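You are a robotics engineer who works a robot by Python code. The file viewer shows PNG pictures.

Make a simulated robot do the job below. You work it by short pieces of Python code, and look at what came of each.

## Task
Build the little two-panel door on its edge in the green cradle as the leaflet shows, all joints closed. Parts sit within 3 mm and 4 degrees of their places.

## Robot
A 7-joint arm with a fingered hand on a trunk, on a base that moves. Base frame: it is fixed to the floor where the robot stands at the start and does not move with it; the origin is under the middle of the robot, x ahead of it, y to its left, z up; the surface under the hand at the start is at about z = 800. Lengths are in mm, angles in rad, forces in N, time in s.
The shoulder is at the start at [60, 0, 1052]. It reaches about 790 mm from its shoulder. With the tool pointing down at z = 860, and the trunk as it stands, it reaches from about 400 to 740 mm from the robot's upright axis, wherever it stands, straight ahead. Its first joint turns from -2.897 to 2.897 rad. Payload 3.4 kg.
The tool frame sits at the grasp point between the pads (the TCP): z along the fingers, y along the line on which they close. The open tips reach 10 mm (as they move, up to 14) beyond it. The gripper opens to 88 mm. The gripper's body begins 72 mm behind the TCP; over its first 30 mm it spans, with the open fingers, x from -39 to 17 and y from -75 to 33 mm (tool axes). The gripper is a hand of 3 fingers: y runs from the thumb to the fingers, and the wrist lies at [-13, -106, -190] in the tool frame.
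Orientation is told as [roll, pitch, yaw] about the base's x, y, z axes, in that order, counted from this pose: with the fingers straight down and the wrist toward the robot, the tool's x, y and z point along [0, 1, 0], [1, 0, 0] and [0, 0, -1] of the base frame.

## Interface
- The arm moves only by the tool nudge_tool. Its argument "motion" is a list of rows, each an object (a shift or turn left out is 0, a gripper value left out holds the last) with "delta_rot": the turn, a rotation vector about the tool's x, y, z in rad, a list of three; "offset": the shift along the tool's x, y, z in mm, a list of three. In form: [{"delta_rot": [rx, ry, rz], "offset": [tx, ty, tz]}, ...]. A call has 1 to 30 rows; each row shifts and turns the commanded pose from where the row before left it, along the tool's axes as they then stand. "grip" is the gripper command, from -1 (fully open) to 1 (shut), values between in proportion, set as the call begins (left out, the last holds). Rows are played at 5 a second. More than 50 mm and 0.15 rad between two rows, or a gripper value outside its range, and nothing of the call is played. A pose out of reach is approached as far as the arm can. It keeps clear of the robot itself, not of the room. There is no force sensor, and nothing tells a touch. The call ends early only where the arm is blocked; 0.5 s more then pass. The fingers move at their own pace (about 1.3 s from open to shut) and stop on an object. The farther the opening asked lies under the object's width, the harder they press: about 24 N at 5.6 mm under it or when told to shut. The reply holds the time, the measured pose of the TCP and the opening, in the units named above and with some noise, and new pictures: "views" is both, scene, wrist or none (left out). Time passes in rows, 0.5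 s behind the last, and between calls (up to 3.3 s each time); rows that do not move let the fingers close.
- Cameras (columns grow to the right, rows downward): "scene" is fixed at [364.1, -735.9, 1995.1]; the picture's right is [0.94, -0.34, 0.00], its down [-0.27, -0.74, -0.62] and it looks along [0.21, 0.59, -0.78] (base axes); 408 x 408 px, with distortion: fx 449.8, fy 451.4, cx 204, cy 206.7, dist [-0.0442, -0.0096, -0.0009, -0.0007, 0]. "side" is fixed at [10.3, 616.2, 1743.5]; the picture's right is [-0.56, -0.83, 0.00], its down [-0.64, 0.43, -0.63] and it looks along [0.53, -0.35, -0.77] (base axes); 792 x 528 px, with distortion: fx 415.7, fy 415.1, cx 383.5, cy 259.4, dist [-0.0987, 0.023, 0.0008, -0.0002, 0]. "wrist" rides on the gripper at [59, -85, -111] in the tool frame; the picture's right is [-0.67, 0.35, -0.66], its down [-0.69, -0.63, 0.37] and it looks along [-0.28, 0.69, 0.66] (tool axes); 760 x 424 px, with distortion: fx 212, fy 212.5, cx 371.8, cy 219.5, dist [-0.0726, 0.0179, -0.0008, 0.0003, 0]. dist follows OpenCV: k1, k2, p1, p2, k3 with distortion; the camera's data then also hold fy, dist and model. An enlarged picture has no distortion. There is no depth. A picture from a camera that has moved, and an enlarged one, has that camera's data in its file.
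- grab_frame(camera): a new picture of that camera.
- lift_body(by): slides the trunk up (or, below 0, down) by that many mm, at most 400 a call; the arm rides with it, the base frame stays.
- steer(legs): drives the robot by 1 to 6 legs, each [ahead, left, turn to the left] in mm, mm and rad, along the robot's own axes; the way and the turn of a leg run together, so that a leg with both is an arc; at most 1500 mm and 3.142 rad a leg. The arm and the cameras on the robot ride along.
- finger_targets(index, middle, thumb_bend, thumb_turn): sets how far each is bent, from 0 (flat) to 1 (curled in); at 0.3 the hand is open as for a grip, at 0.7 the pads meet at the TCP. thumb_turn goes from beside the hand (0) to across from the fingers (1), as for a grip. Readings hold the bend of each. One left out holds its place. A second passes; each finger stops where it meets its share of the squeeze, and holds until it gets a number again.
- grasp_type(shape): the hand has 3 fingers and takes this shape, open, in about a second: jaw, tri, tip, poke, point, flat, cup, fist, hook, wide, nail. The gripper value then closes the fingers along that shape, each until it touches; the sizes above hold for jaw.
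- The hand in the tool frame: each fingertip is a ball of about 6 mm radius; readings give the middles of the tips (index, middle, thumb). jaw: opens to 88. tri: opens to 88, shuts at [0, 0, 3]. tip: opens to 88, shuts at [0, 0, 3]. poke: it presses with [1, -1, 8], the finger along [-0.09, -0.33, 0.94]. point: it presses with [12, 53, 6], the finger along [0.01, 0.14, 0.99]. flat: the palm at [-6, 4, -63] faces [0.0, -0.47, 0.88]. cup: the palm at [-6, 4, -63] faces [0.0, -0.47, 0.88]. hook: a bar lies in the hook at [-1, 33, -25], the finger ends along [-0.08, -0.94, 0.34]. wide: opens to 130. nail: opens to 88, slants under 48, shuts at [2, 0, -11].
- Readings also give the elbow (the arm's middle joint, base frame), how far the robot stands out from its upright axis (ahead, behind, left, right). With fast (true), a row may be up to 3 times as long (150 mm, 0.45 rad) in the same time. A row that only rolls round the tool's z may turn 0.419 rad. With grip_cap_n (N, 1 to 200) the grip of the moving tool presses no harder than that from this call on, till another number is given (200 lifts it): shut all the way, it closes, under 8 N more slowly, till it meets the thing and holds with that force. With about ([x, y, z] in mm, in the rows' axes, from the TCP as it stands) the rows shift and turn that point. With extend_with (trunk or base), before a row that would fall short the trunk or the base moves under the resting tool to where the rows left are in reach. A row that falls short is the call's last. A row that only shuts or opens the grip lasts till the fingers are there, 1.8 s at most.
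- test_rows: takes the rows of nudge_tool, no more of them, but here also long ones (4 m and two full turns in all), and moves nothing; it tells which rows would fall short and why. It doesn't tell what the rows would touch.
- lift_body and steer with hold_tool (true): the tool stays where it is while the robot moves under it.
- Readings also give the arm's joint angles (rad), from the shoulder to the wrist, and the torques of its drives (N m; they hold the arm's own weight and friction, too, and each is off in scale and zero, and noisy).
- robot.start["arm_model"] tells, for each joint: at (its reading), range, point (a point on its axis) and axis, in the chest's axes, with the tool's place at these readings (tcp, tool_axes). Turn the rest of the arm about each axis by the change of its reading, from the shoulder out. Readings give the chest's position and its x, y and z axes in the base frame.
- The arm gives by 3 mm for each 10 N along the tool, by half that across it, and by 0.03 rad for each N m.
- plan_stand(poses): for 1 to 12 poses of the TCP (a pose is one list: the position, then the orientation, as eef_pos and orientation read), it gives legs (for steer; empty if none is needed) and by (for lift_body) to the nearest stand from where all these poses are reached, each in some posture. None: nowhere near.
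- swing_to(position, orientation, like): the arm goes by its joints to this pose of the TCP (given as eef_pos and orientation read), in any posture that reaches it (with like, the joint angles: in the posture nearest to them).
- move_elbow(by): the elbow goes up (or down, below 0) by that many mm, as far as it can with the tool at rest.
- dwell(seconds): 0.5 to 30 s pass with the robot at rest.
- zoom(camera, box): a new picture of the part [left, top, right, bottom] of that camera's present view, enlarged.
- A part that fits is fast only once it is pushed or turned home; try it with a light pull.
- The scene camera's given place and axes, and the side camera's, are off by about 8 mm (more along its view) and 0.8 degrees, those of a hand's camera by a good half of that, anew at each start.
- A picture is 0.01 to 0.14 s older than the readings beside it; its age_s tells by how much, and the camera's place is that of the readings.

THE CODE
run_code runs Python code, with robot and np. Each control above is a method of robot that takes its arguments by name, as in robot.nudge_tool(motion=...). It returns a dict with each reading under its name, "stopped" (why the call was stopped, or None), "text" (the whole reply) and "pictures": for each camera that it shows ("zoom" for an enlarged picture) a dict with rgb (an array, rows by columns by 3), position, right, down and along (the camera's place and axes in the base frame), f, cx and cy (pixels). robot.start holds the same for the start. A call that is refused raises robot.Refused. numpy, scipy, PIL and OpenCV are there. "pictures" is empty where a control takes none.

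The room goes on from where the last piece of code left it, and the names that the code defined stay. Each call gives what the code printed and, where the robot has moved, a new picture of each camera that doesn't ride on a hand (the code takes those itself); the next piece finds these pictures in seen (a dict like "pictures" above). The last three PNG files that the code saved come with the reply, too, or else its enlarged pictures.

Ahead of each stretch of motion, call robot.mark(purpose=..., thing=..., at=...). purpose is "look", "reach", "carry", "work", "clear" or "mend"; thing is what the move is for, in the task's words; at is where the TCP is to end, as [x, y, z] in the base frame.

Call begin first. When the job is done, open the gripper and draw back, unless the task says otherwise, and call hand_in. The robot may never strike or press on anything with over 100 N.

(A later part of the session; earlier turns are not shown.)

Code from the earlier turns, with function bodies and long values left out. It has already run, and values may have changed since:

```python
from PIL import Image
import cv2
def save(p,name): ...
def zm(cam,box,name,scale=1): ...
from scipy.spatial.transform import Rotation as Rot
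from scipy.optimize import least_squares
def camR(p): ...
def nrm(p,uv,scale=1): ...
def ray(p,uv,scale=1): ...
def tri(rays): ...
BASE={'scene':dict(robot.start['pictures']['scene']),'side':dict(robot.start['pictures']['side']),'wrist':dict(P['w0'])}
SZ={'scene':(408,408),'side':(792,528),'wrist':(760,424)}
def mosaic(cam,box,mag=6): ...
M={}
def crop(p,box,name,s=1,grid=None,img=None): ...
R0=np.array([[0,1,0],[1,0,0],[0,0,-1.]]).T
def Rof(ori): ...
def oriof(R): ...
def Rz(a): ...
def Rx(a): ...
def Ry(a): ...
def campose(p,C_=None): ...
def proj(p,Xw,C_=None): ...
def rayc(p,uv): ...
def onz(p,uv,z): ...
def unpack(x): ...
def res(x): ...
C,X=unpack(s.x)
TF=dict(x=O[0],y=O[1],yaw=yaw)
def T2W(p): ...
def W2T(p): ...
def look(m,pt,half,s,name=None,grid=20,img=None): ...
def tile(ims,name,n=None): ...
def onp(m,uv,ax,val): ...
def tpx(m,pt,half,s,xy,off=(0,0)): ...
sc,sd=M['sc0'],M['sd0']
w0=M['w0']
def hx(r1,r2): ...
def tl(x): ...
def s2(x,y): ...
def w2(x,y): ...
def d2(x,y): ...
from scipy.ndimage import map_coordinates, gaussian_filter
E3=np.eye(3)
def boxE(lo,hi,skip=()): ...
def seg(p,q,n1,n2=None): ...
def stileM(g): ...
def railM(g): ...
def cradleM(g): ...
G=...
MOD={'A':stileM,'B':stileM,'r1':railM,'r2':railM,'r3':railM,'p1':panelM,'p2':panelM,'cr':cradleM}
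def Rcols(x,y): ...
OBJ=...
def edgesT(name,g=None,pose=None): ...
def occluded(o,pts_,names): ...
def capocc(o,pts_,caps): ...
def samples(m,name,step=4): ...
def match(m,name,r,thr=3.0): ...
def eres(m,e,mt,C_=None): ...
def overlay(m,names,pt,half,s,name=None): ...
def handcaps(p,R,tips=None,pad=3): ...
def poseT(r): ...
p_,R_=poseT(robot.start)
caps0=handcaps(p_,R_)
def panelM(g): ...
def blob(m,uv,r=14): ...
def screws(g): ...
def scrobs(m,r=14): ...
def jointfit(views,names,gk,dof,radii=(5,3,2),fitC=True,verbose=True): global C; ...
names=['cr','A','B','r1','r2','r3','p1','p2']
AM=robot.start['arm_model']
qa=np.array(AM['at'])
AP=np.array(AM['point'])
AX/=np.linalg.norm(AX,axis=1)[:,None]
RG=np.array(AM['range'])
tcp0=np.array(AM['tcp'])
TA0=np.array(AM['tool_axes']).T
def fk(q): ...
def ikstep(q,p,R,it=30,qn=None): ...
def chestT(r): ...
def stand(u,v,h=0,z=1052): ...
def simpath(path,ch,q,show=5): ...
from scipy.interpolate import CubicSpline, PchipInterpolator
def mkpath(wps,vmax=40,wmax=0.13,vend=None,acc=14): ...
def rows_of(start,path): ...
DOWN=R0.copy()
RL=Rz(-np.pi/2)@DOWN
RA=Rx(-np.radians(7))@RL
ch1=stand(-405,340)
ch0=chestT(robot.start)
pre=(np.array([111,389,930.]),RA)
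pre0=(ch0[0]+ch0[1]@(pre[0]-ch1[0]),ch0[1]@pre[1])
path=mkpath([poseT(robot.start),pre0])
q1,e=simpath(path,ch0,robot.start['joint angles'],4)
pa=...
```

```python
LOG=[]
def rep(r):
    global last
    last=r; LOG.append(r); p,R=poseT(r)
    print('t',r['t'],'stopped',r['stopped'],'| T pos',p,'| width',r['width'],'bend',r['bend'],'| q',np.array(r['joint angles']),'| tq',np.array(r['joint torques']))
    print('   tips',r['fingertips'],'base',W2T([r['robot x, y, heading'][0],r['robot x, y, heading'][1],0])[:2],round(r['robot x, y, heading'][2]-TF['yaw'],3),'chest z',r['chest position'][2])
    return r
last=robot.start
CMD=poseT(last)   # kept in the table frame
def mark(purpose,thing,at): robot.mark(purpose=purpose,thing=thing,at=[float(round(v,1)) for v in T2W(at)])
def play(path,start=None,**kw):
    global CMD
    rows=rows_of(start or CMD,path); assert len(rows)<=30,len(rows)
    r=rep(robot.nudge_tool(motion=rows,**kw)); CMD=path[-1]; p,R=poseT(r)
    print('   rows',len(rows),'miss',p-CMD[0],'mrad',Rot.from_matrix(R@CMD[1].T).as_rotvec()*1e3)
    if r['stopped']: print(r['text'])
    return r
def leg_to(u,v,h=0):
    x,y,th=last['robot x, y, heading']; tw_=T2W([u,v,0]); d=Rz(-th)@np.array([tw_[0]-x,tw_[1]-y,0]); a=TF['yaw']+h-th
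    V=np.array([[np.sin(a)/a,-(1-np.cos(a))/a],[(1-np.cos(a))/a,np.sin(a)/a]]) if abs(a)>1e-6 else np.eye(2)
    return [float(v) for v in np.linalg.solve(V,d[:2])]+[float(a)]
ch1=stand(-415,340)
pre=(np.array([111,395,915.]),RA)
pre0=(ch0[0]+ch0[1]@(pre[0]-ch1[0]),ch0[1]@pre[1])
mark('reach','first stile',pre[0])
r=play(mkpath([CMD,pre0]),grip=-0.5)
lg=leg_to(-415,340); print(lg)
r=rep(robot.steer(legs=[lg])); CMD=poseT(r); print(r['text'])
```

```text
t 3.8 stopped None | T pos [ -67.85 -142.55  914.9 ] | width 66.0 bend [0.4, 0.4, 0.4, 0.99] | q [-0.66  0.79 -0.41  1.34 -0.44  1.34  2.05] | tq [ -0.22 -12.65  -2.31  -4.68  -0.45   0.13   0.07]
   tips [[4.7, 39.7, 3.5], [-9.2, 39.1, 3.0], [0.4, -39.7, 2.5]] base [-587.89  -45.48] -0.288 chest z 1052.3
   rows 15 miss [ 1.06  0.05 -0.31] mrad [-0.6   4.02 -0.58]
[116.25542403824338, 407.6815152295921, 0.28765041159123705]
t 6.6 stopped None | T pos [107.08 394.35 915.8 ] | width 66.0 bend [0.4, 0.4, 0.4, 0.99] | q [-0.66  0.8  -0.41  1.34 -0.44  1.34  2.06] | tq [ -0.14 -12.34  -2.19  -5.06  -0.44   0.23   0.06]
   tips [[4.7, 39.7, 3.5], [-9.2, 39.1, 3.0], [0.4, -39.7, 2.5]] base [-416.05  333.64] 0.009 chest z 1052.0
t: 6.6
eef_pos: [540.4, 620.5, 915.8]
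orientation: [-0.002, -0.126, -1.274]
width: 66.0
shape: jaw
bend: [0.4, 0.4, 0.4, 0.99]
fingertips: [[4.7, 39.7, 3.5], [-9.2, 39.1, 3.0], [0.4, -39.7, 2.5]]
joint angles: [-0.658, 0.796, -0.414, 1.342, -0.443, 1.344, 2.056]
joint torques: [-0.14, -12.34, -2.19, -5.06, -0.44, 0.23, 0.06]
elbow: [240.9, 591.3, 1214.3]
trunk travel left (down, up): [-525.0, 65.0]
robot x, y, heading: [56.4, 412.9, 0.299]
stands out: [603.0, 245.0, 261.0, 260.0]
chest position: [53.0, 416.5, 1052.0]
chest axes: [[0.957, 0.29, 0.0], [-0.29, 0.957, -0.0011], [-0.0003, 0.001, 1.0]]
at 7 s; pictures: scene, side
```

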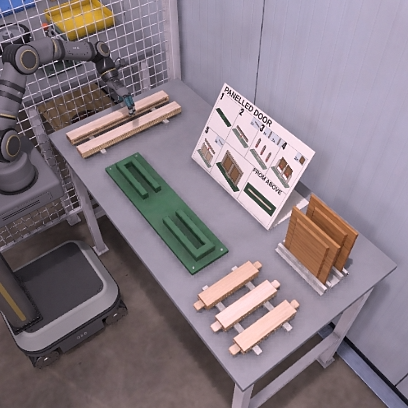

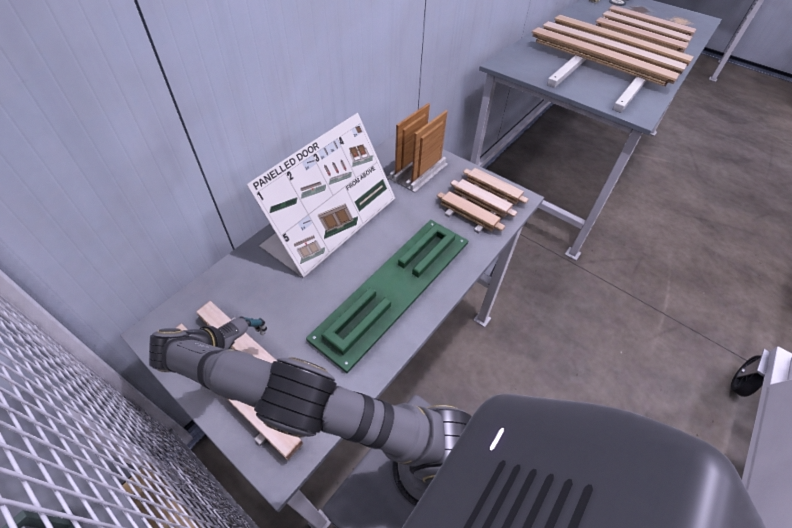

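```python
def rawuv(cam,Xw,pic=None):
    p=dict(pic or BASE[cam]); p['cam']=cam; o,R=campose(p); q=(np.atleast_2d(Xw)-o)@R
    K=np.array([[p['f'],0,p['cx']],[0,p['fy'],p['cy']],[0,0,1]])
    return cv2.projectPoints(q,np.zeros(3),np.zeros(3),K,np.array(p['dist']))[0][:,0]
def readings(n=8):
    rs=[robot.grab_frame(camera='wrist') for _ in range(n)]
    return rs
rs=readings(6); print(rs[0].keys()); print(rs[0]['text'])
print(np.array([r['pictures']['wrist']['position'] for r in rs]))
print(np.array([r['pictures']['wrist']['along'] for r in rs])*1000)
M['w1']=mosaic('wrist',[60,0,700,424],mag=3)
crop(M['w1'],[0,0,4000,4000],'a.png',0.6,200); print(M['w1']['rgb'].shape)
```

```text
dict_keys(['stopped', 'text', 'taken', 'pictures'])
taken
[[ 569.   729.8 1015. ]
 [ 569.   729.8 1015. ]
 [ 569.   729.8 1015. ]
 [ 569.   729.8 1015. ]
 [ 569.   729.8 1015. ]
 [ 569.   729.8 1015. ]]
[[ -48.3 -821.5 -568.1]
 [ -48.3 -821.5 -568.1]
 [ -48.3 -821.5 -568.1]
 [ -48.3 -821.5 -568.1]
 [ -48.3 -821.5 -568.1]
 [ -48.3 -821.5 -568.1]]
(1370, 2078, 3)
at 7 s; pictures: a.png
```

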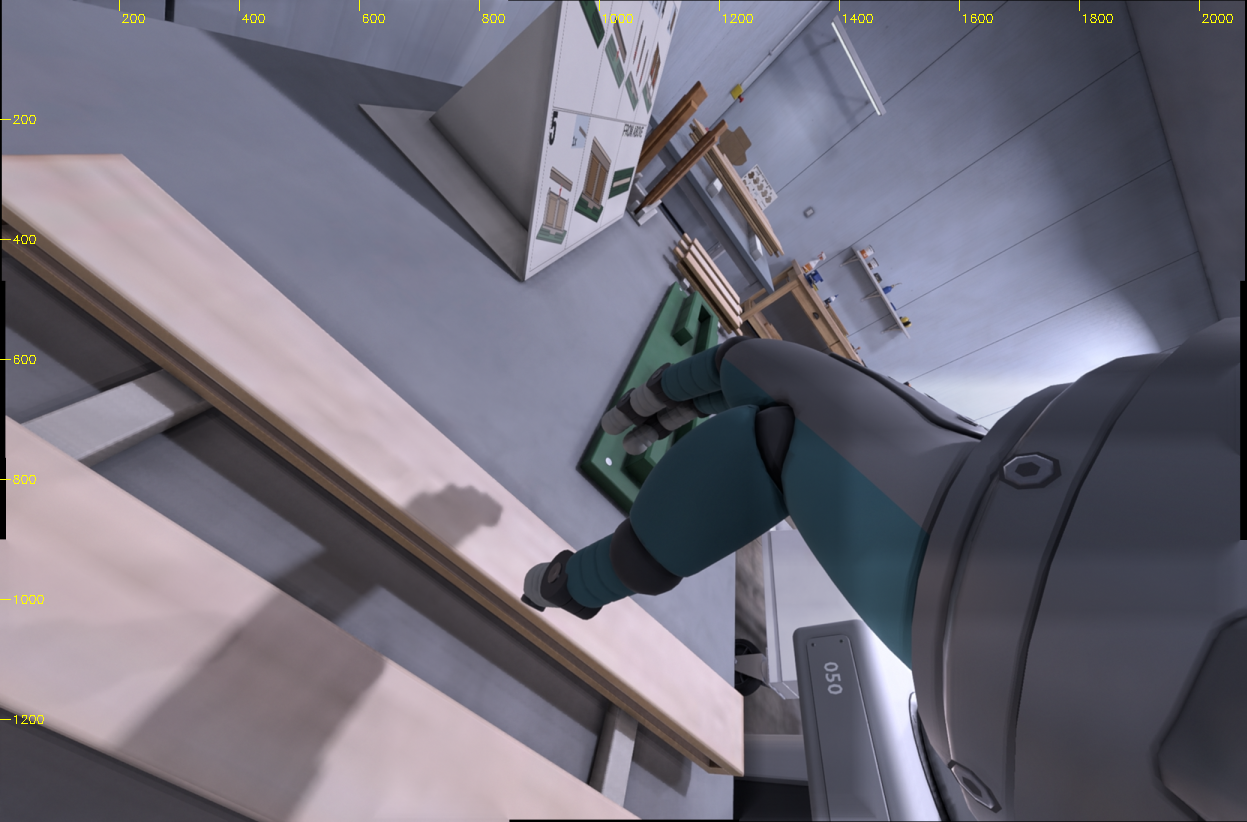

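```python
def around(cam,ptsT,pad=12,mag=6):
    uv=rawuv(cam,T2W(np.atleast_2d(ptsT))); lo=uv.min(0)-pad; hi=uv.max(0)+pad; W,H=SZ[cam]
    return mosaic(cam,[max(0,lo[0]),max(0,lo[1]),min(W,hi[0]),min(H,hi[1])],mag)
def tipsT(r):
    p,R=poseT(r); return p+np.array(r['fingertips'])@R.T
def armcaps(r):
    p,R=poseT(r); q=np.array(r['joint angles']); cp,cR=chestT(r); ps=fk(q)[2]@cR.T+cp
    return handcaps(p,R,r['fingertips'])+[(ps[5],ps[3],62),(ps[3],ps[1],65)]
def tipview(m,r,half,s,rad=6.5,center=None):
    t=tipsT(r); c=proj(m,T2W(t.mean(0) if center is None else center))[0]; l,tp=max(0,int(c[0]-half)),max(0,int(c[1]-half))
    im=crop(m,[l,tp,l+2*half,tp+2*half],None,s,20 if s>2.5 else 50); o,R=campose(m)
    for x in t:
        w=T2W(x); d=(w-o)/np.linalg.norm(w-o); a=np.cross(d,[0.1,0.2,1]); a/=np.linalg.norm(a); b=np.cross(d,a)
        th=np.linspace(0,2*np.pi,24,endpoint=False)
        for u in proj(m,w+rad*(np.outer(np.cos(th),a)+np.outer(np.sin(th),b))): cv2.circle(im,(int((u[0]-l+.5)*s),int((u[1]-tp+.5)*s)),1,(255,255,0),-1)
    return im
r1_=last
M['sc1']=around('scene',tipsT(last),20); M['sd1']=around('side',tipsT(last),20)
w1=M['w1']; w1['caps']=armcaps(last)[:7]
tile([tipview(M['sc1'],last,100,4),tipview(M['sd1'],last,100,4),tipview(w1,last,200,2),tipview(sc,robot.start,133,3)],'a.png',2)
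overlay(w1,names,[111,389,830],1000,0.7,'b.png');
```

```text
at 7 s; pictures: a.png, b.png
```

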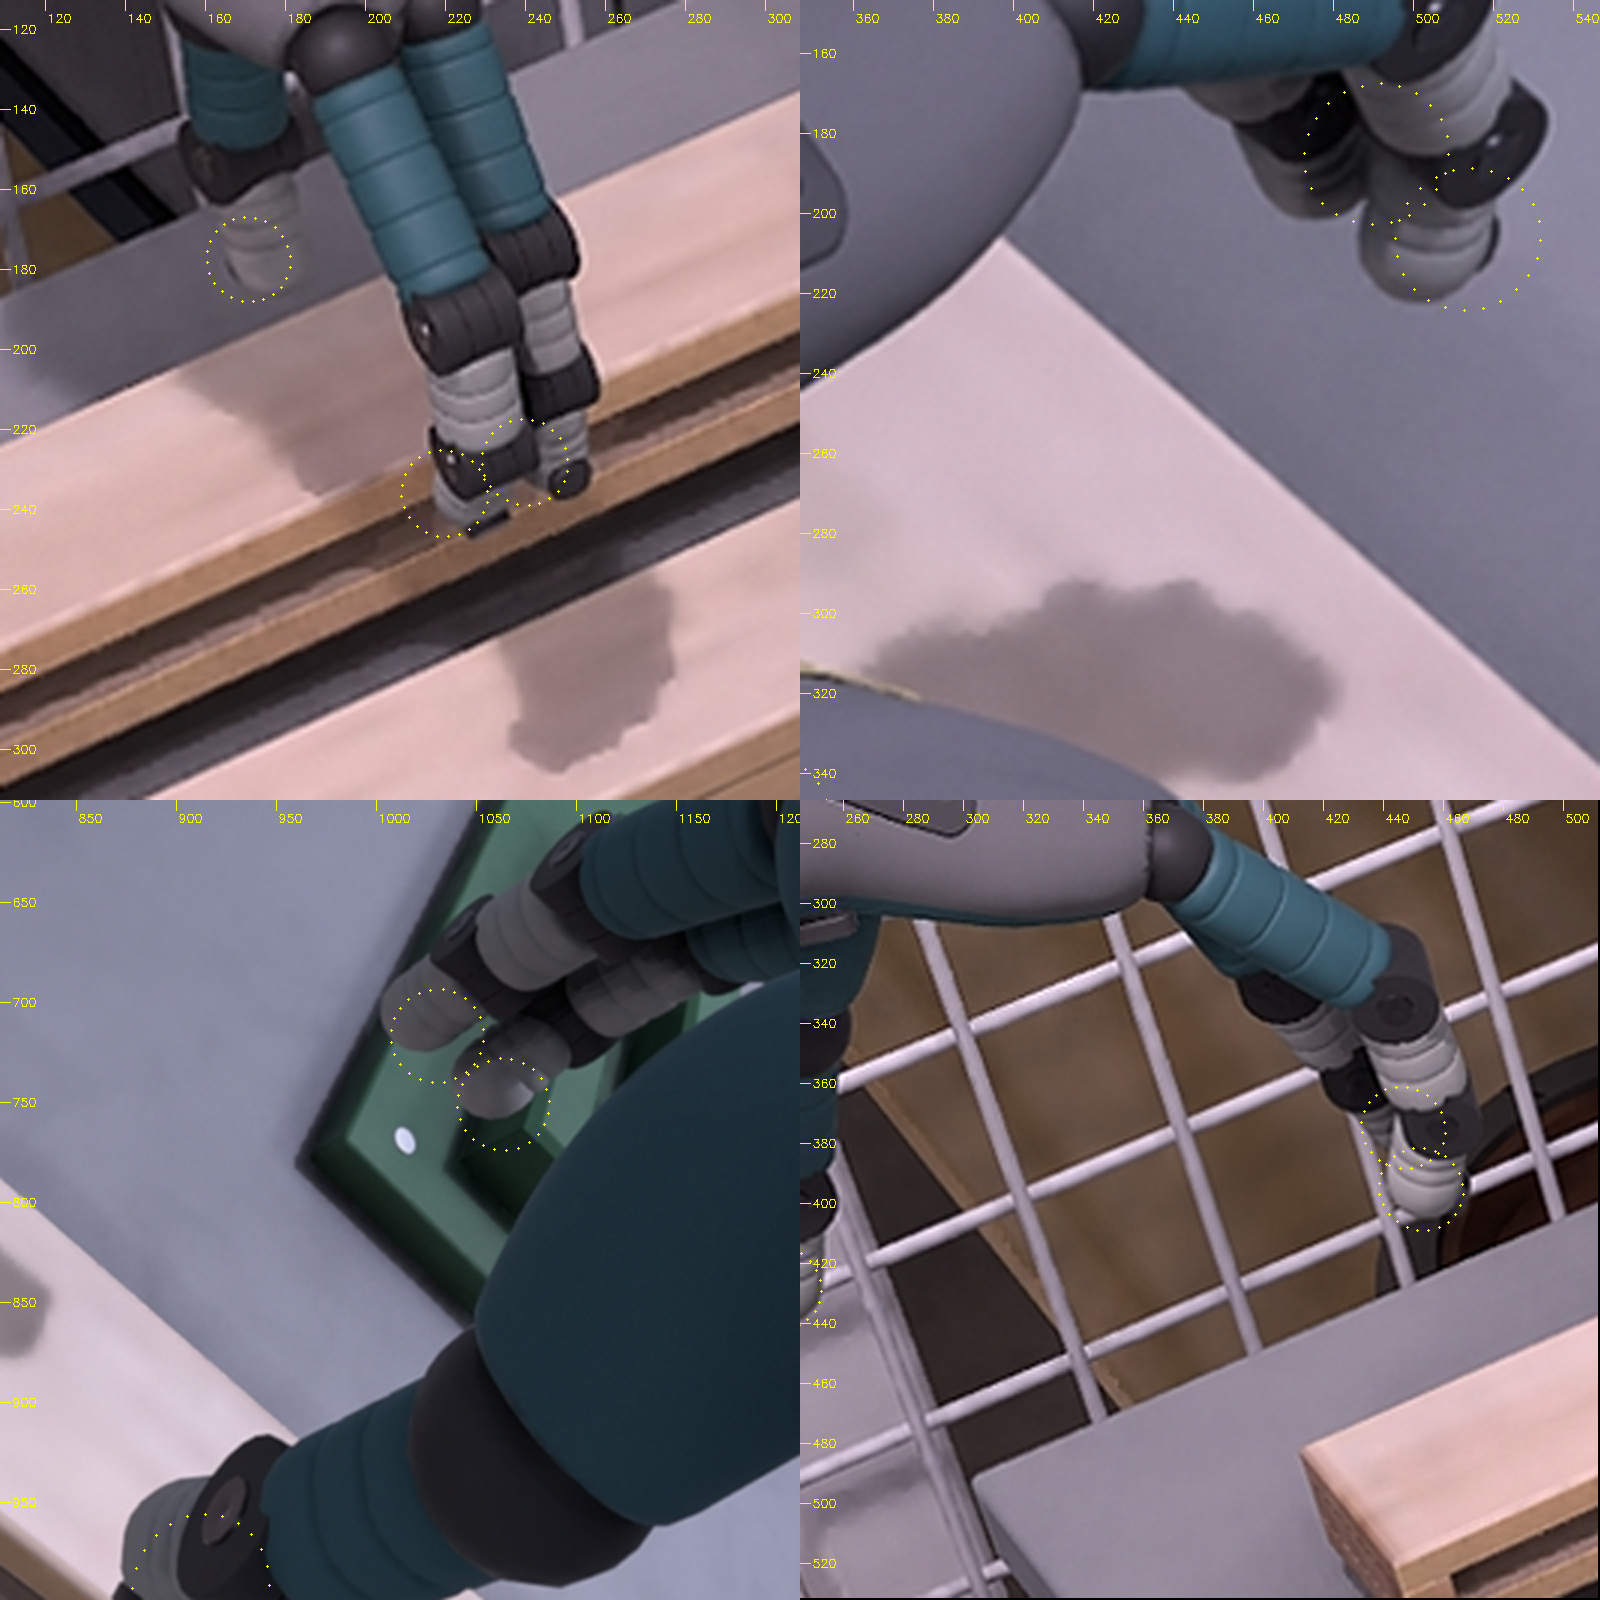

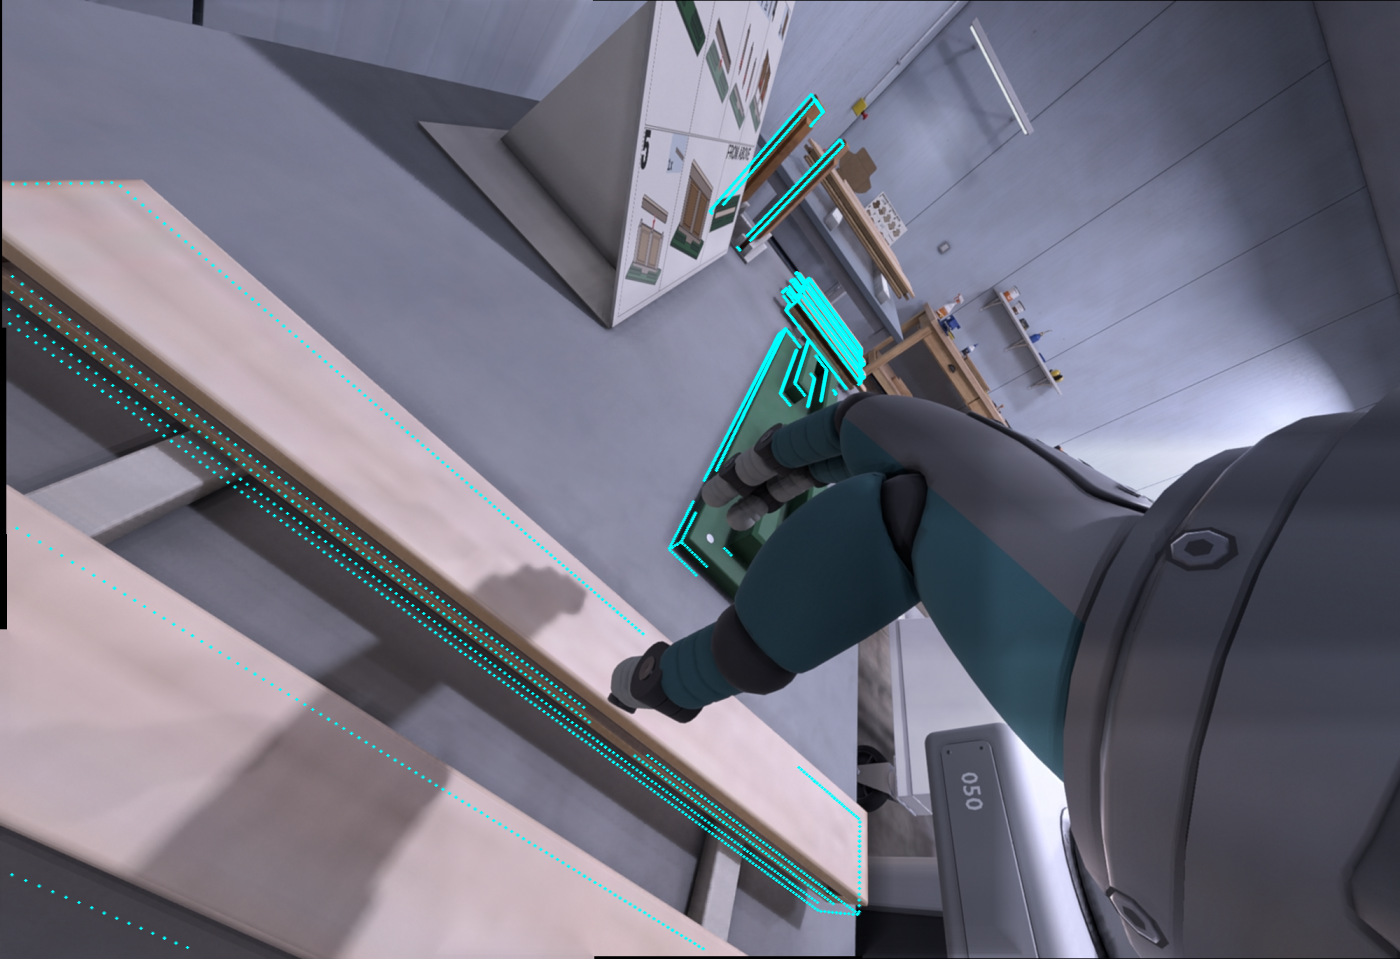

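```python
_campose0=campose
def campose(p,C_=None):
    if 'poseT' in p:
        o,R=p['poseT']; return T2W(o),Rz(TF['yaw'])@R
    return _campose0(p,C_)
def moved(pose,x): return pose[0]+x[:3],Rot.from_rotvec(x[3:]*1e-3).as_matrix()@pose[1]
def pnp(m,names,ptsobs=(),radii=(6,3,2),prior=None):
    if 'poseT' not in m:
        o,R=campose(m); m['poseT']=(W2T(o),Rz(-TF['yaw'])@R)
    if len(ptsobs):
        p0=m['poseT']
        def f(x):
            m['poseT']=moved(p0,x); return np.r_[np.concatenate([proj(m,T2W(a))[0]-b for a,b in ptsobs]),x/[10,10,10,15,15,15]]
        s=least_squares(f,np.zeros(6)); f(s.x); print('pts',s.x,s.fun[:-6])
    for r in radii:
        p0=m['poseT']; mts=[(edgesT(n),match(m,n,r)) for n in names]
        def f(x):
            m['poseT']=moved(p0,x); return np.r_[np.concatenate([eres(m,e,mt) for e,mt in mts]),x/[3,3,3,5,5,5]]
        s=least_squares(f,np.zeros(6),loss='cauchy',f_scale=max(0.7,r/4)); f(s.x)
    cov=np.linalg.inv(s.jac.T@s.jac); print('pnp n',len(s.fun),'med',np.median(np.abs(s.fun)).round(2),'sd',np.sqrt(np.diag(cov)))
    return m['poseT']
pa_,Ra_=OBJ['A']
k=1/0.6
pnp(w1,['A','B','cr','r1','p1'],[(pa_+[222,-22.6,13],np.array([122,154])*k),(pa_+[-222,-22.6,13],np.array([743,694])*k),(pa_+[-222,22.6,13],np.array([743,775])*k),(screws(G)[3],np.array([608,461])*k),([219.6,137,798.5],np.array([525,281])*k),([217.3,-369.7,1013.9],np.array([721,123])*k)])
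pnp(w0,['A','B','cr'],radii=(3,2))
for m in (w0,w1):
    o,R=W2T(m['position']),Rz(-TF['yaw'])@camR(m); print(m['poseT'][0],m['poseT'][0]-o,Rot.from_matrix(m['poseT'][1]@R.T).as_rotvec()*1e3,'cam axes',(m['poseT'][0]-o)@R,Rot.from_matrix(R.T@m['poseT'][1]).as_rotvec()*1e3)
overlay(w1,names,[111,389,830],1000,0.7,'b.png')
tile([crop(w0,[1330,730,1480,880],None,5,20),crop(w0,[1100,1170,1250,1320],None,5,20),crop(w1,[980,650,1130,800],None,5,20),crop(w1,[840,900,990,1050],None,5,20)],'a.png',2)
```

```text
pts [ 2.13  6.37 -4.36 -5.21 -0.22  0.13] [ 0.58 -0.47 -0.55  1.36  0.91 -1.08  0.75  0.18 -4.04  1.06  1.66 -0.45]
pnp n 1178 med 0.45 sd [0.28 0.05 0.06 0.24 0.61 0.3 ]
pnp n 1450 med 0.15 sd [0.19 0.23 0.2  0.4  0.48 0.18]
[-267.55  295.47 1253.18] [-1.48  0.58  0.38] [ -3.29 -10.     5.56] cam axes [-0.39  0.77 -1.39] [10.59  5.38 -0.87]
[ 168.8   497.58 1011.32] [ 3.1   6.65 -3.68] [-11.18   2.05   5.41] cam axes [-6.41  3.31 -3.92] [10.67  6.5  -1.52]
at 7 s; pictures: b.png, a.png
```

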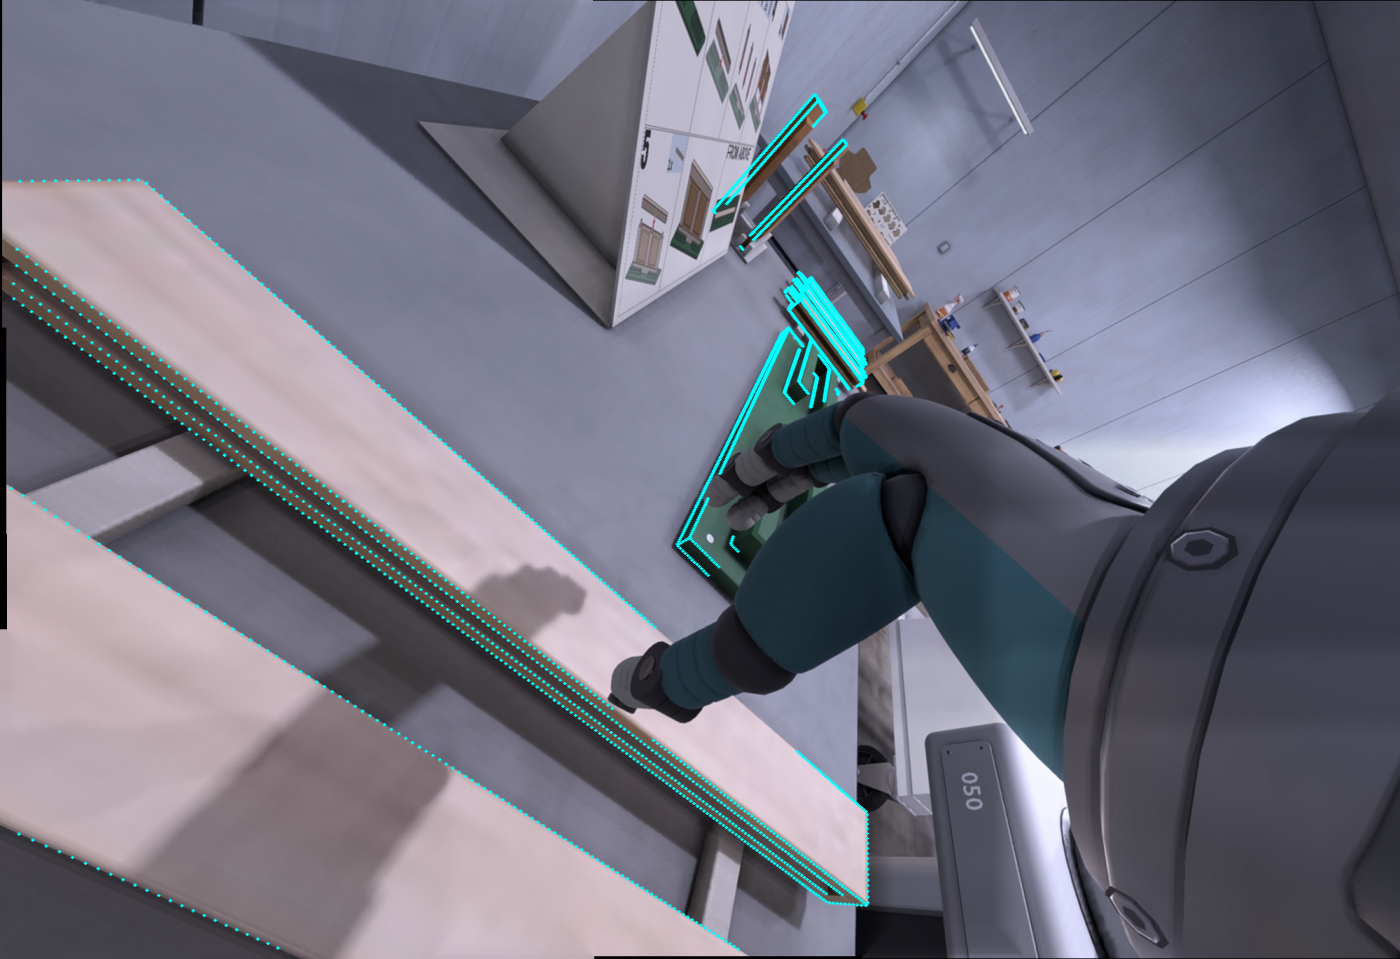

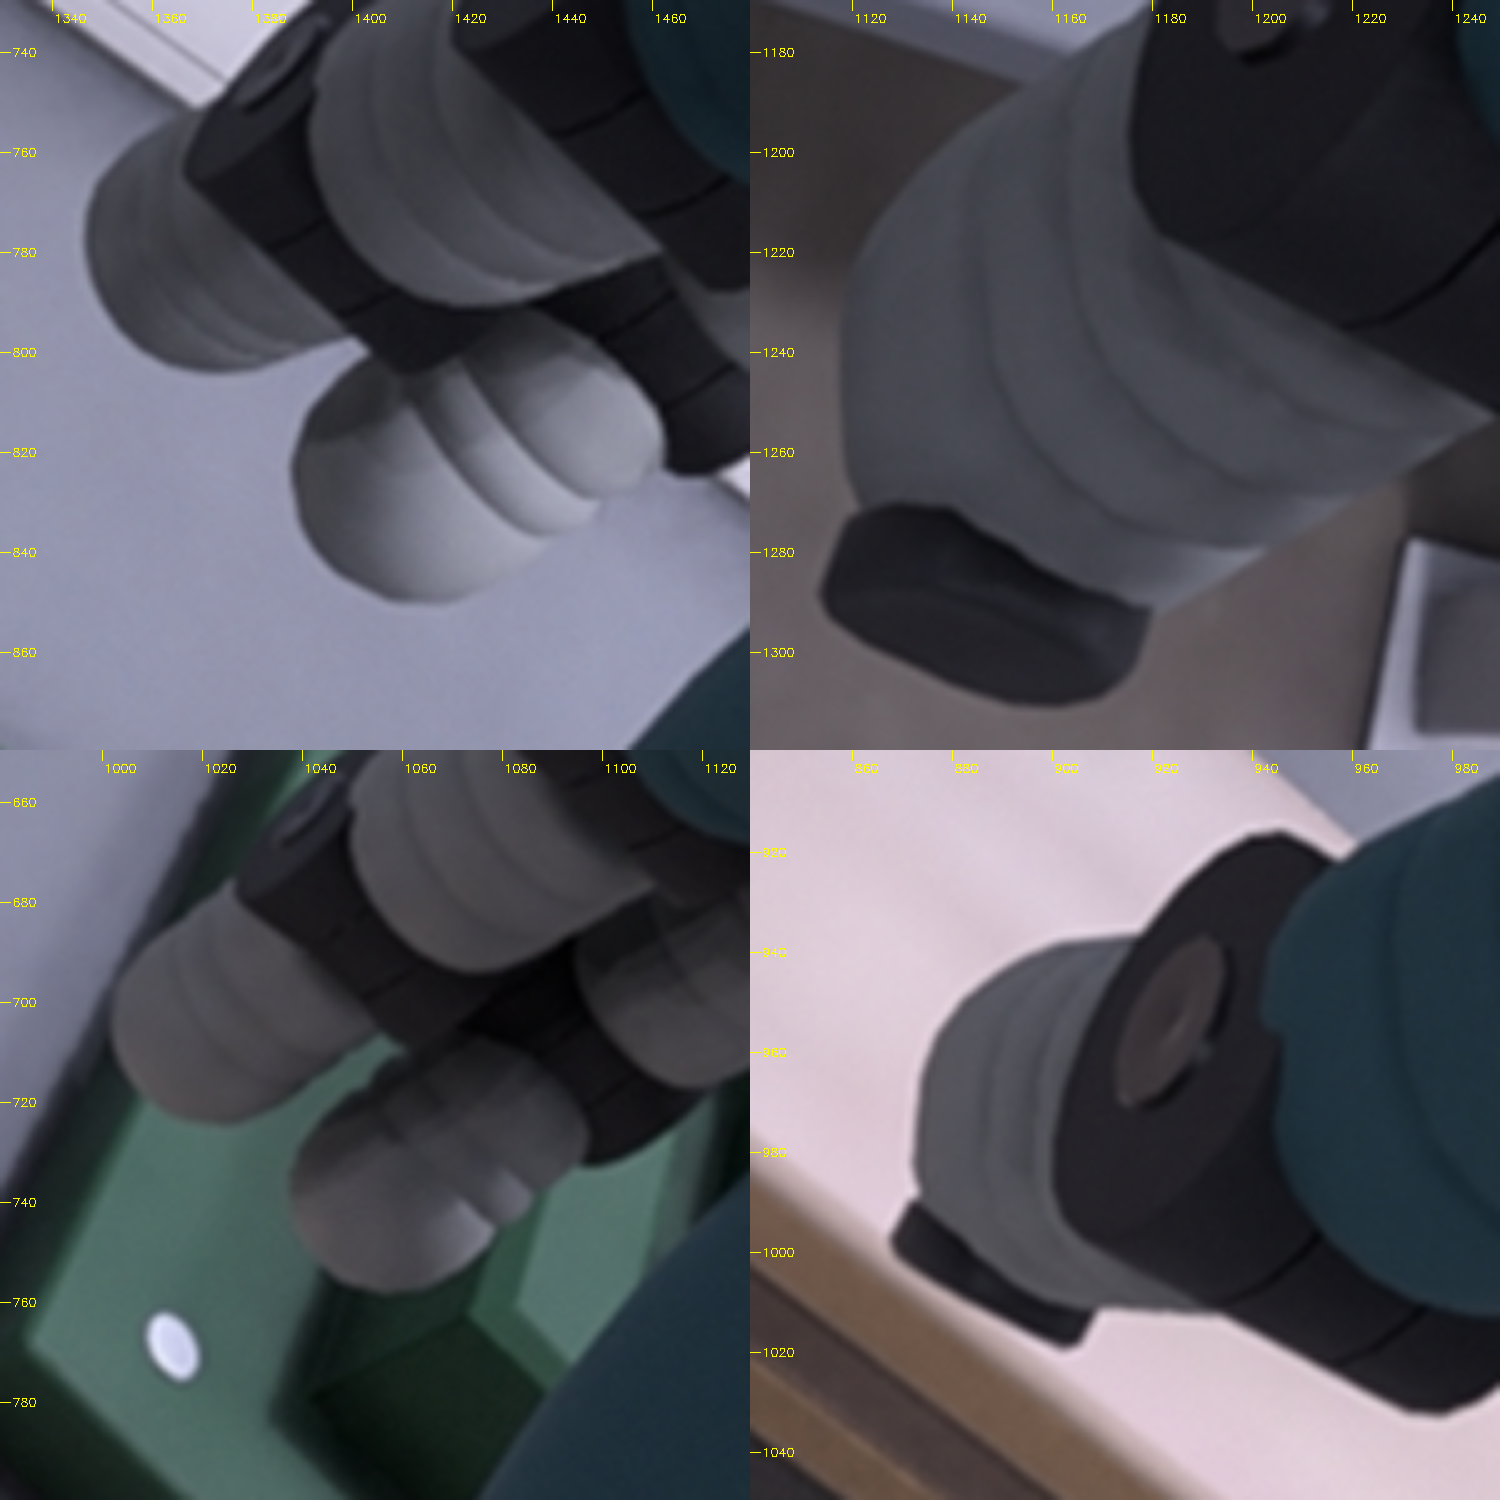

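```python
def cp_(org,s,pts_,off=(0,0)): return [np.array([(x-off[0]+.5)/s-.5+org[0],(y-off[1]+.5)/s-.5+org[1]]) for x,y in pts_]
def tvorg(m,r,half):
    sv=m.pop('poseT',None); c=proj(m,T2W(tipsT(r).mean(0)))[0]
    if sv is not None: m['poseT']=sv
    return (max(0,int(c[0]-half)),max(0,int(c[1]-half)))
st=robot.start
BALL=[(w0,0,0,cp_((1330,730),5,[(85,235),(100,180),(140,135),(120,325),(160,360),(215,375),(260,368)])),
(w0,0,1,cp_((1330,730),5,[(293,470),(305,415),(340,370),(315,545),(360,588),(420,604),(470,597)])),
(w0,0,2,cp_((1100,1170),5,[(838,350),(850,275),(900,195),(945,150),(845,470),(860,510),(1150,610)],(750,0))),
(w1,1,0,cp_((980,650),5,[(111,1020),(125,965),(155,930),(135,1085),(175,1117),(220,1125),(265,1115)],(0,750))),
(w1,1,1,cp_((980,650),5,[(290,1195),(305,1140),(335,1105),(305,1245),(345,1282),(390,1293),(440,1282)],(0,750))),
(w1,1,2,cp_((840,900),5,[(913,1165),(920,1085),(945,1015),(990,970),(1060,942),(920,1200),(980,1262),(1050,1300),(1100,1307)],(750,750))),
(M['sd1'],1,0,cp_(tvorg(M['sd1'],r1_,100),4,[(1360,240),(1375,280),(1420,302),(1470,285),(1365,215)],(800,0))),
(M['sd1'],1,1,cp_(tvorg(M['sd1'],r1_,100),4,[(1255,180),(1280,210),(1310,220),(1340,215)],(800,0))),
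(M['sc1'],1,2,cp_(tvorg(M['sc1'],r1_,100),4,[(268,293),(228,250),(301,250)])),
(M['sc1'],1,1,cp_(tvorg(M['sc1'],r1_,100),4,[(437,505),(447,524),(462,532)])),
(sc,0,1,cp_(tvorg(sc,st,133),3,[(1393,1185),(1405,1210),(1430,1220),(1455,1208)],(800,800))),
(sc,0,2,cp_((0,0),2,[(478,881),(506,855),(498,873)])),
(sd,0,0,cp_((1750,1100),1.6,[(75,305),(85,322),(103,329),(125,320)])),
(sd,0,1,cp_((1750,1100),1.6,[(200,262),(195,282),(175,294),(158,291)]))]
STOPS=[(st,w0),(r1_,w1)]
def mountnom(r,m):
    p,R=poseT(r); return (W2T(m['position'])-p)@R, R.T@Rz(-TF['yaw'])@camR(m)
print([mountnom(*s)[0] for s in STOPS]); print(Rot.from_matrix(mountnom(*STOPS[0])[1].T@mountnom(*STOPS[1])[1]).as_rotvec()*1e3)
mo_p=np.mean([mountnom(*s)[0] for s in STOPS],0); mo_R=mountnom(*STOPS[0])[1]
CEN=np.array([0,0,820.])
def calib(sig_p=0.5,sig_r=1.5):
    n=len(STOPS)
    def unp(x):
        mp=mo_p+x[:3]; mR=mo_R@Rot.from_rotvec(x[3:6]*1e-3).as_matrix(); s=1+x[12]*1e-3
        return mp,mR,s
    def f(x):
        mp,mR,s=unp(x); Rg=Rot.from_rotvec(x[9:12]*1e-3).as_matrix(); rr=[x[:3]/3.5,x[3:6]/6,x[6:9]/6,x[9:12]/5,[x[12]/8],(x[13:15]-6)/1]
        H=[]
        for r,m in STOPS:
            o,Rc=m['poseT']; Rh=Rc@mR.T; ph=o-s*Rh@mp; H.append((ph,Rh))
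            p,R=poseT(r); rr+=[(ph-(CEN+x[6:9]+s*Rg@(p-CEN)))/sig_p,Rot.from_matrix(Rh@(Rg@R).T).as_rotvec()*1e3/sig_r]
        for m,i,k,l in BALL:
            c=H[i][0]+s*H[i][1]@(np.array(STOPS[i][0]['fingertips'][k])+x[15+9*i+3*k:18+9*i+3*k]); cw=T2W(c)
            for uv in l:
                o,d=rayc(m,uv); rr.append([(np.linalg.norm(np.cross(cw-o,d))-x[13+(k==2)])/(0.25 if m['cam']=='wrist' else 0.7)])
        rr.append(x[15:]/0.4)
        return np.concatenate(rr)
    x0=np.zeros(15+18); x0[13:15]=6
    s=least_squares(f,x0,loss='soft_l1'); x=s.x; sdv=np.sqrt(np.diag(np.linalg.inv(s.jac.T@s.jac)))
    print('mount',x[:6],sdv[:6]); print('shift',x[6:9],sdv[6:9],'rot',x[9:12],sdv[9:12],'scale',x[12],sdv[12],'radii',x[13:15]); print(s.fun[15:15+6*n].reshape(-1,6)); print(s.fun[15+6*n:])
    return x,unp(x)
xc,(mp,mR,scl)=calib()
```

```text
[array([  59.09,  -84.69, -110.74]), array([  59.09,  -82.93, -110.62])]
[ 0.82 -0.03  1.  ]
mount [-3.92 -2.39  0.11 13.68  2.41 -2.44] [0.42 0.42 0.48 2.14 1.63 1.75]
shift [ 2.63 -1.61 -4.04] [0.81 0.71 0.79] rot [-2.1   0.85 -4.47] [1.57 1.36 2.11] scale 11.24146929546351 1.753423080228853 radii [6.04 6.53]
[[-0.23  0.3   0.31  0.15 -0.49  0.21]
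 [ 0.27 -0.33 -0.36  0.15  0.37  0.04]]
[ 0.4  -0.08 -0.95 -0.16  0.17 -0.03 -0.56 -0.27 -0.22 -0.36 -0.18 -0.03 -0.3  -0.32 -0.28  0.45  0.05  0.01  0.05  0.15 -0.22  0.12  0.37  0.77 -0.29 -0.18
 -0.47 -0.28 -0.01 -0.68 -0.56  0.19  0.04 -0.39 -0.7   0.01 -0.56  0.45  0.34 -0.16  0.36 -1.39 -0.32  0.82  3.36  9.1  14.37 16.69  0.52 13.61  9.25  5.17
  1.63 -0.93  1.07 -3.26  0.1   1.11  1.23 -0.89  0.01  0.45 -0.03  0.74 -0.07  0.32 -0.45  0.42  0.79  0.35  0.07  0.98  0.98  0.32 -0.09 -0.68  0.38 -0.57
  0.32 -0.41  0.48  0.03  0.95  0.6   0.71  2.19  0.94 -0.68 -1.3  -0.72  0.26 -1.02]
at 7 s; pictures: none, as the robot has not moved
```

```python
BALL[6]=(BALL[6][0],1,1,BALL[6][3]); BALL[7]=(BALL[7][0],1,0,BALL[7][3])
mo_p,mo_R=mountnom(st,w0)
def rd_from_pic(m,r):
    Rw=camR(m)@mo_R.T; pw=np.array(m['position'])-Rw@mo_p
    o=dict(r); o['eef_pos']=list(pw); o['orientation']=list(oriof(Rw)); return o
STOPS=[(st,w0),(rd_from_pic(w1,r1_),w1)]
print(poseT(STOPS[1][0])[0],poseT(r1_)[0])
xc,(mp,mR,scl)=calib()
print(poseT(rd_from_pic(robot.grab_frame(camera='wrist')['pictures']['wrist'],last))[0])
```

```text
[107.2  392.51 915.91] [107.08 394.35 915.8 ]
mount [-3.53 -1.32  0.31 11.79  4.79 -1.33] [0.42 0.41 0.42 2.05 1.59 1.69]
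shift [ 3.51 -0.71 -5.06] [0.77 0.69 0.74] rot [-0.52  1.02 -1.42] [1.52 1.33 1.99] scale 12.728844289910201 1.7485852829721438 radii [5.95 6.53]
[[-0.18 -0.01  0.32  0.1  -0.42  0.07]
 [ 0.23 -0.   -0.38  0.09  0.27 -0.01]]
[ 0.31 -0.03 -0.69 -0.29  0.12  0.09 -0.28 -0.34 -0.15 -0.08 -0.32 -0.09 -0.18 -0.02 -0.28  0.47  0.1   0.08  0.01  0.11 -0.27  0.06  0.23  0.64 -0.12  0.17
  0.03  0.32  0.05 -0.39 -0.03  0.16  0.05 -0.24 -0.31  0.   -0.55  0.48  0.39 -0.09  0.35 -1.42 -0.34  0.81 -0.15 -0.29 -0.17  0.11 -0.03  0.84  0.52  0.22
 -0.19 -1.13  1.08 -3.19 -0.11  0.25  0.04 -0.7   0.03  0.37 -0.11  0.62 -0.13  0.21 -0.39  0.44  0.79  0.4   0.21  1.05  1.    0.34 -0.28 -0.81  0.34 -0.77
  0.1  -0.5   0.9   0.19  0.81  1.37 -1.08  0.24 -0.01  0.62  0.02 -0.41  0.46 -1.08]
[107.2  392.51 915.91]
at 7 s; pictures: none, as the robot has not moved
```

```python
CAMT={}
for cam,m in (('scene',sc),('side',sd)):
    o,R=campose(m); CAMT[cam]=(W2T(o),Rz(-TF['yaw'])@R)
def campose(p,C_=None):
    if 'poseT' in p: o,R=p['poseT']
    elif p['cam'] in CAMT: o,R=CAMT[p['cam']]
    else:
        Rw=camR(p)@mo_R.T; pw=np.array(p['position'])-Rw@mo_p; return pw+Rw@mp,Rw@mR
    return T2W(o),Rz(TF['yaw'])@R
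def rescale(x):
    s=1+x[12]*1e-3; sh=x[6:9]
    f=lambda p: np.array([p[0]/s,p[1]/s,820+(p[2]-820-sh[2])/s])
    for k in CAMT: CAMT[k]=(f(CAMT[k][0]),CAMT[k][1])
    for m in M.values():
        if 'poseT' in m: m['poseT']=(f(m['poseT'][0]),m['poseT'][1])
        if 'caps' in m: m['caps']=[(f(a),f(b),r) for a,b,r in m['caps']]
    for n in OBJ:
        if n not in('cr','rack'): OBJ[n]=(f(OBJ[n][0]),OBJ[n][1])
    for k in G: G[k]=float(f([0,0,G[k]])[2] if k in('zt','zp','zw','sz') else G[k]/s)
    o=T2W(-Rz(-x[11]*1e-3)@np.array([sh[0],sh[1],0])/s); TF.update(x=o[0],y=o[1],yaw=TF['yaw']-x[11]*1e-3)
rescale(xc)
xc,(mp,mR,scl)=calib()
print({k:round(v,1) for k,v in G.items()},TF)
for n in names: print(n,OBJ[n][0])
def now():
    return rd_from_pic(robot.grab_frame(camera='wrist')['pictures']['wrist'],last)
print(poseT(now())[0], CAMT)
```

```text
mount [-3.57 -1.28  0.36 11.92  4.79 -1.43] [0.41 0.41 0.42 2.03 1.58 1.68]
shift [-0.02 -0.09 -0.12] [0.75 0.67 0.72] rot [-0.43  1.02 -0.15] [1.5  1.32 1.97] scale 0.38000005504009376 1.6858479472502408 radii [5.87 6.44]
[[-0.08  0.04  0.27  0.07 -0.39  0.07]
 [ 0.08 -0.04 -0.28  0.07  0.23 -0.01]]
[ 0.31 -0.03 -0.68 -0.29  0.12  0.09 -0.27 -0.34 -0.15 -0.08 -0.32 -0.09 -0.18 -0.01 -0.28  0.47  0.11  0.09 -0.    0.09 -0.27  0.07  0.23  0.63 -0.12  0.17
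  0.03  0.31  0.04 -0.39 -0.03  0.15  0.04 -0.24 -0.31 -0.01 -0.56  0.48  0.39 -0.07  0.33 -1.41 -0.34  0.8  -0.15 -0.29 -0.17  0.11 -0.03  0.84  0.52  0.22
 -0.19 -1.09  1.07 -3.16 -0.11  0.25  0.04 -0.69  0.03  0.37 -0.11  0.63 -0.1   0.22 -0.39  0.43  0.79  0.4   0.2   1.03  0.99  0.33 -0.3  -0.81  0.33 -0.77
  0.1  -0.51  0.87  0.25  0.79  1.34 -1.06  0.25 -0.01  0.63  0.01 -0.43  0.51 -1.11]
{'L': 438.7, 'W': 44.7, 'T': 25.8, 'gw': 10.2, 'gl': 208.3, 'Lr': 189.0, 'tw': 22.7, 'tt': 8.4, 'tl': 26.4, 'pw': 169.1, 'ph': 206.4, 'pt': 8.9, 'pm': 25.7, 'pf': 19.7, 'ca': 69.6, 'cb': 269.3, 'zt': 802.3, 'zp': 816.1, 'zw': 839.4, 'sw': 29.3, 'sl': 441.1, 'wt': 21.2, 'gv': 60.0, 'su': 53.9, 'sv': 254.8, 'sz': 816.7} {'x': np.float64(546.8920786314828), 'y': np.float64(211.67400102182594), 'yaw': np.float64(0.2910680230167057)}
cr [0. 0. 0.]
A [109.88 384.54 827.01]
B [109.79 474.28 827.03]
r1 [ -10.4  -369.53  827.64]
r2 [ -10.34 -449.48  827.69]
r3 [ -10.45 -529.36  827.84]
p1 [ 214.57 -449.65  913.25]
p2 [ 284.35 -449.7   913.5 ]
[111.22 391.65 915.91] {'scene': (array([-442.31, -845.09, 1982.96]), array([[ 0.8 , -0.47,  0.37],
       [-0.6 , -0.62,  0.51],
       [-0.01, -0.63, -0.78]])), 'side': (array([-393.96,  536.06, 1737.76]), array([[-0.77, -0.49,  0.4 ],
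       [-0.63,  0.6 , -0.49],
       [ 0.01, -0.63, -0.77]]))}
at 7 s; pictures: none, as the robot has not moved
```

```python
CMD=poseT(now())
gA=np.array([110.8,384.3,833.3])
mark('reach','first stile',gA)
r=play(mkpath([CMD,(gA+[0,3,30],RA),(gA,RA)],vmax=25))
print(poseT(now())[0], tipsT(now()))
```

```text
t 8.1 stopped None | T pos [111.85 384.5  834.6 ] | width 66.0 bend [0.4, 0.4, 0.4, 0.99] | q [-0.64  0.96 -0.4   1.36 -0.41  1.2   2.15] | tq [  0.07 -12.74  -2.39  -4.5   -0.38   0.15   0.08]
   tips [[4.7, 39.7, 3.5], [-9.2, 39.1, 3.0], [0.4, -39.7, 2.5]] base [-412.17  333.33] 0.008 chest z 1052.0
   rows 5 miss [1.05 0.2  1.3 ] mrad [ 1.17 -1.99 -1.03]
[111.9  385.   833.77] [[116.48 345.15 835.09]
 [102.58 345.85 835.51]
 [112.42 424.11 826.49]]
at 8 s; pictures: scene, side
```

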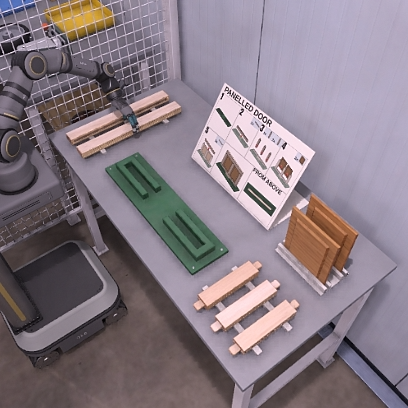

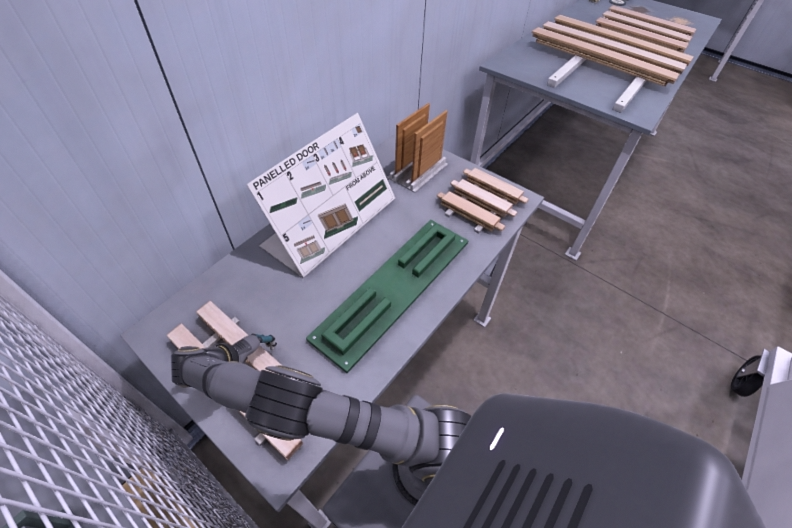

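```python
def wshot(key,box=[60,0,560,424],mag=3):
    m=mosaic('wrist',box,mag); m['rd']=rd_from_pic(m,last); m['caps']=armcaps(m['rd'])[:7]; M[key]=m; return m
def handpose(m):
    o,Rc=m['poseT']; Rh=Rc@mR.T; return o-Rh@mp,Rh
def handcheck(m):
    ph,Rh=handpose(m); p,R=poseT(m['rd']); print('hand by picture',ph,'minus reading',ph-p,Rot.from_matrix(Rh@R.T).as_rotvec()*1e3); return ph,Rh
w2=wshot('w2')
pnp(w2,['A','B','cr'],radii=(8,5,3,2)); ph,Rh=handcheck(w2)
print(ph+np.array(last['fingertips'])@Rh.T)
overlay(w2,names,[111,389,830],1000,0.7,'a.png');
```

```text
pnp n 705 med 0.4 sd [0.33 0.06 0.08 0.33 0.55 0.45]
hand by picture [111.32 384.7  833.56] minus reading [-0.57 -0.3  -0.21] [-1.82 -2.66  0.08]
[[115.9  344.86 834.97]
 [102.   345.56 835.34]
 [111.86 423.79 826.2 ]]
at 8 s; pictures: a.png
```

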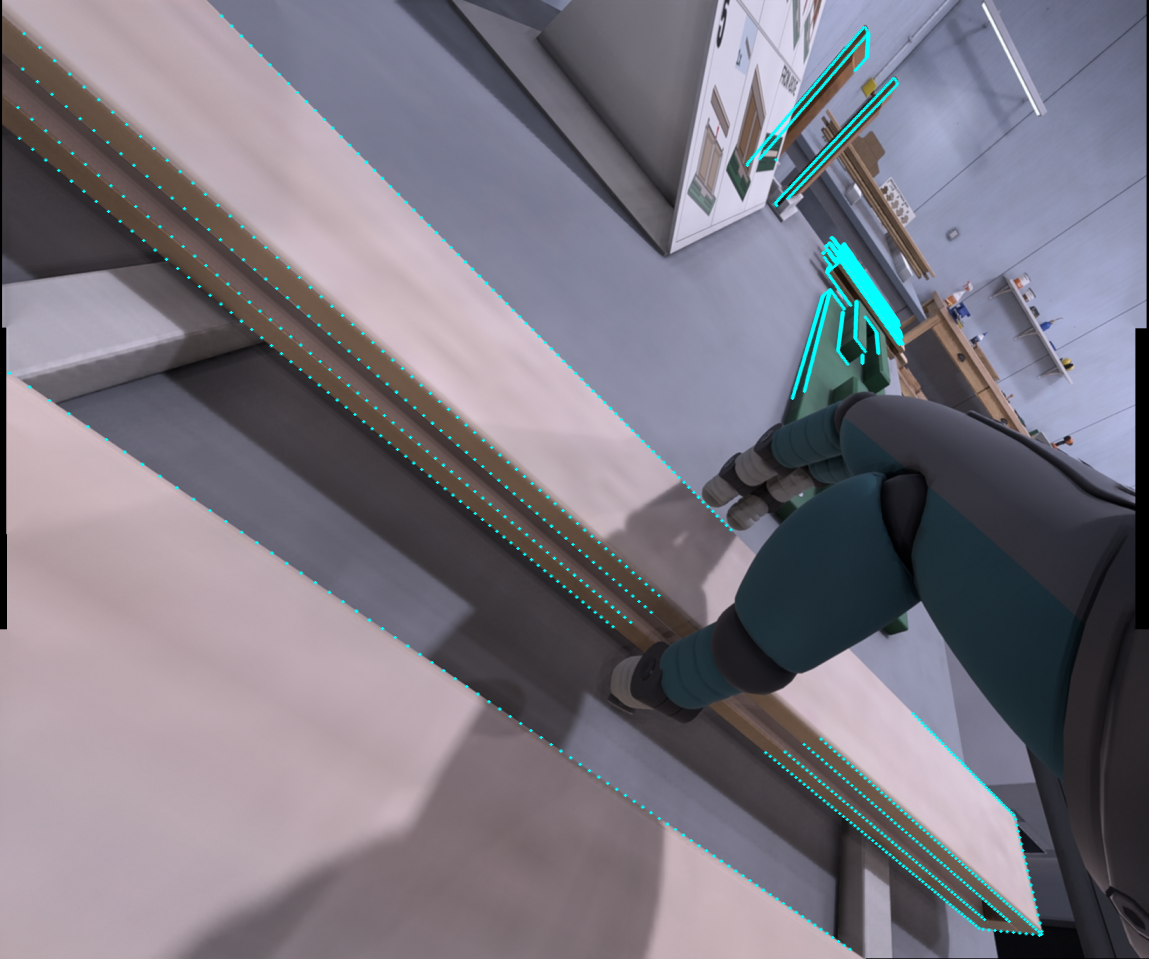

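```python
r=play([CMD],grip=1)
print(tipsT(now()))
w3=wshot('w3',[250,130,460,350],5)
M['sc3']=around('scene',tipsT(last),22); M['sd3']=around('side',tipsT(last),22)
tile([tipview(M['sc3'],now(),130,3),tipview(M['sd3'],now(),130,3),tipview(w3,now(),390,1)],'a.png',2)
```

```text
t 10.5 stopped None | T pos [112.32 385.72 831.4 ] | width 35.7 bend [0.52, 0.52, 0.55, 1.0] | q [-0.64  0.96 -0.4   1.36 -0.42  1.19  2.15] | tq [  0.41 -14.69  -3.03  -5.01  -0.56   0.42   0.04]
   tips [[4.1, 24.4, 3.3], [-9.9, 26.1, 3.7], [-0.2, -24.2, 2.4]] base [-412.17  333.33] 0.008 chest z 1052.0
   rows 1 miss [ 1.52  1.42 -1.9 ] mrad [ 1.17 -1.99 -1.03]
[[114.33 359.48 831.84]
 [100.33 357.77 831.63]
 [110.13 407.84 826.8 ]]
at 11 s; pictures: scene, side, a.png
```

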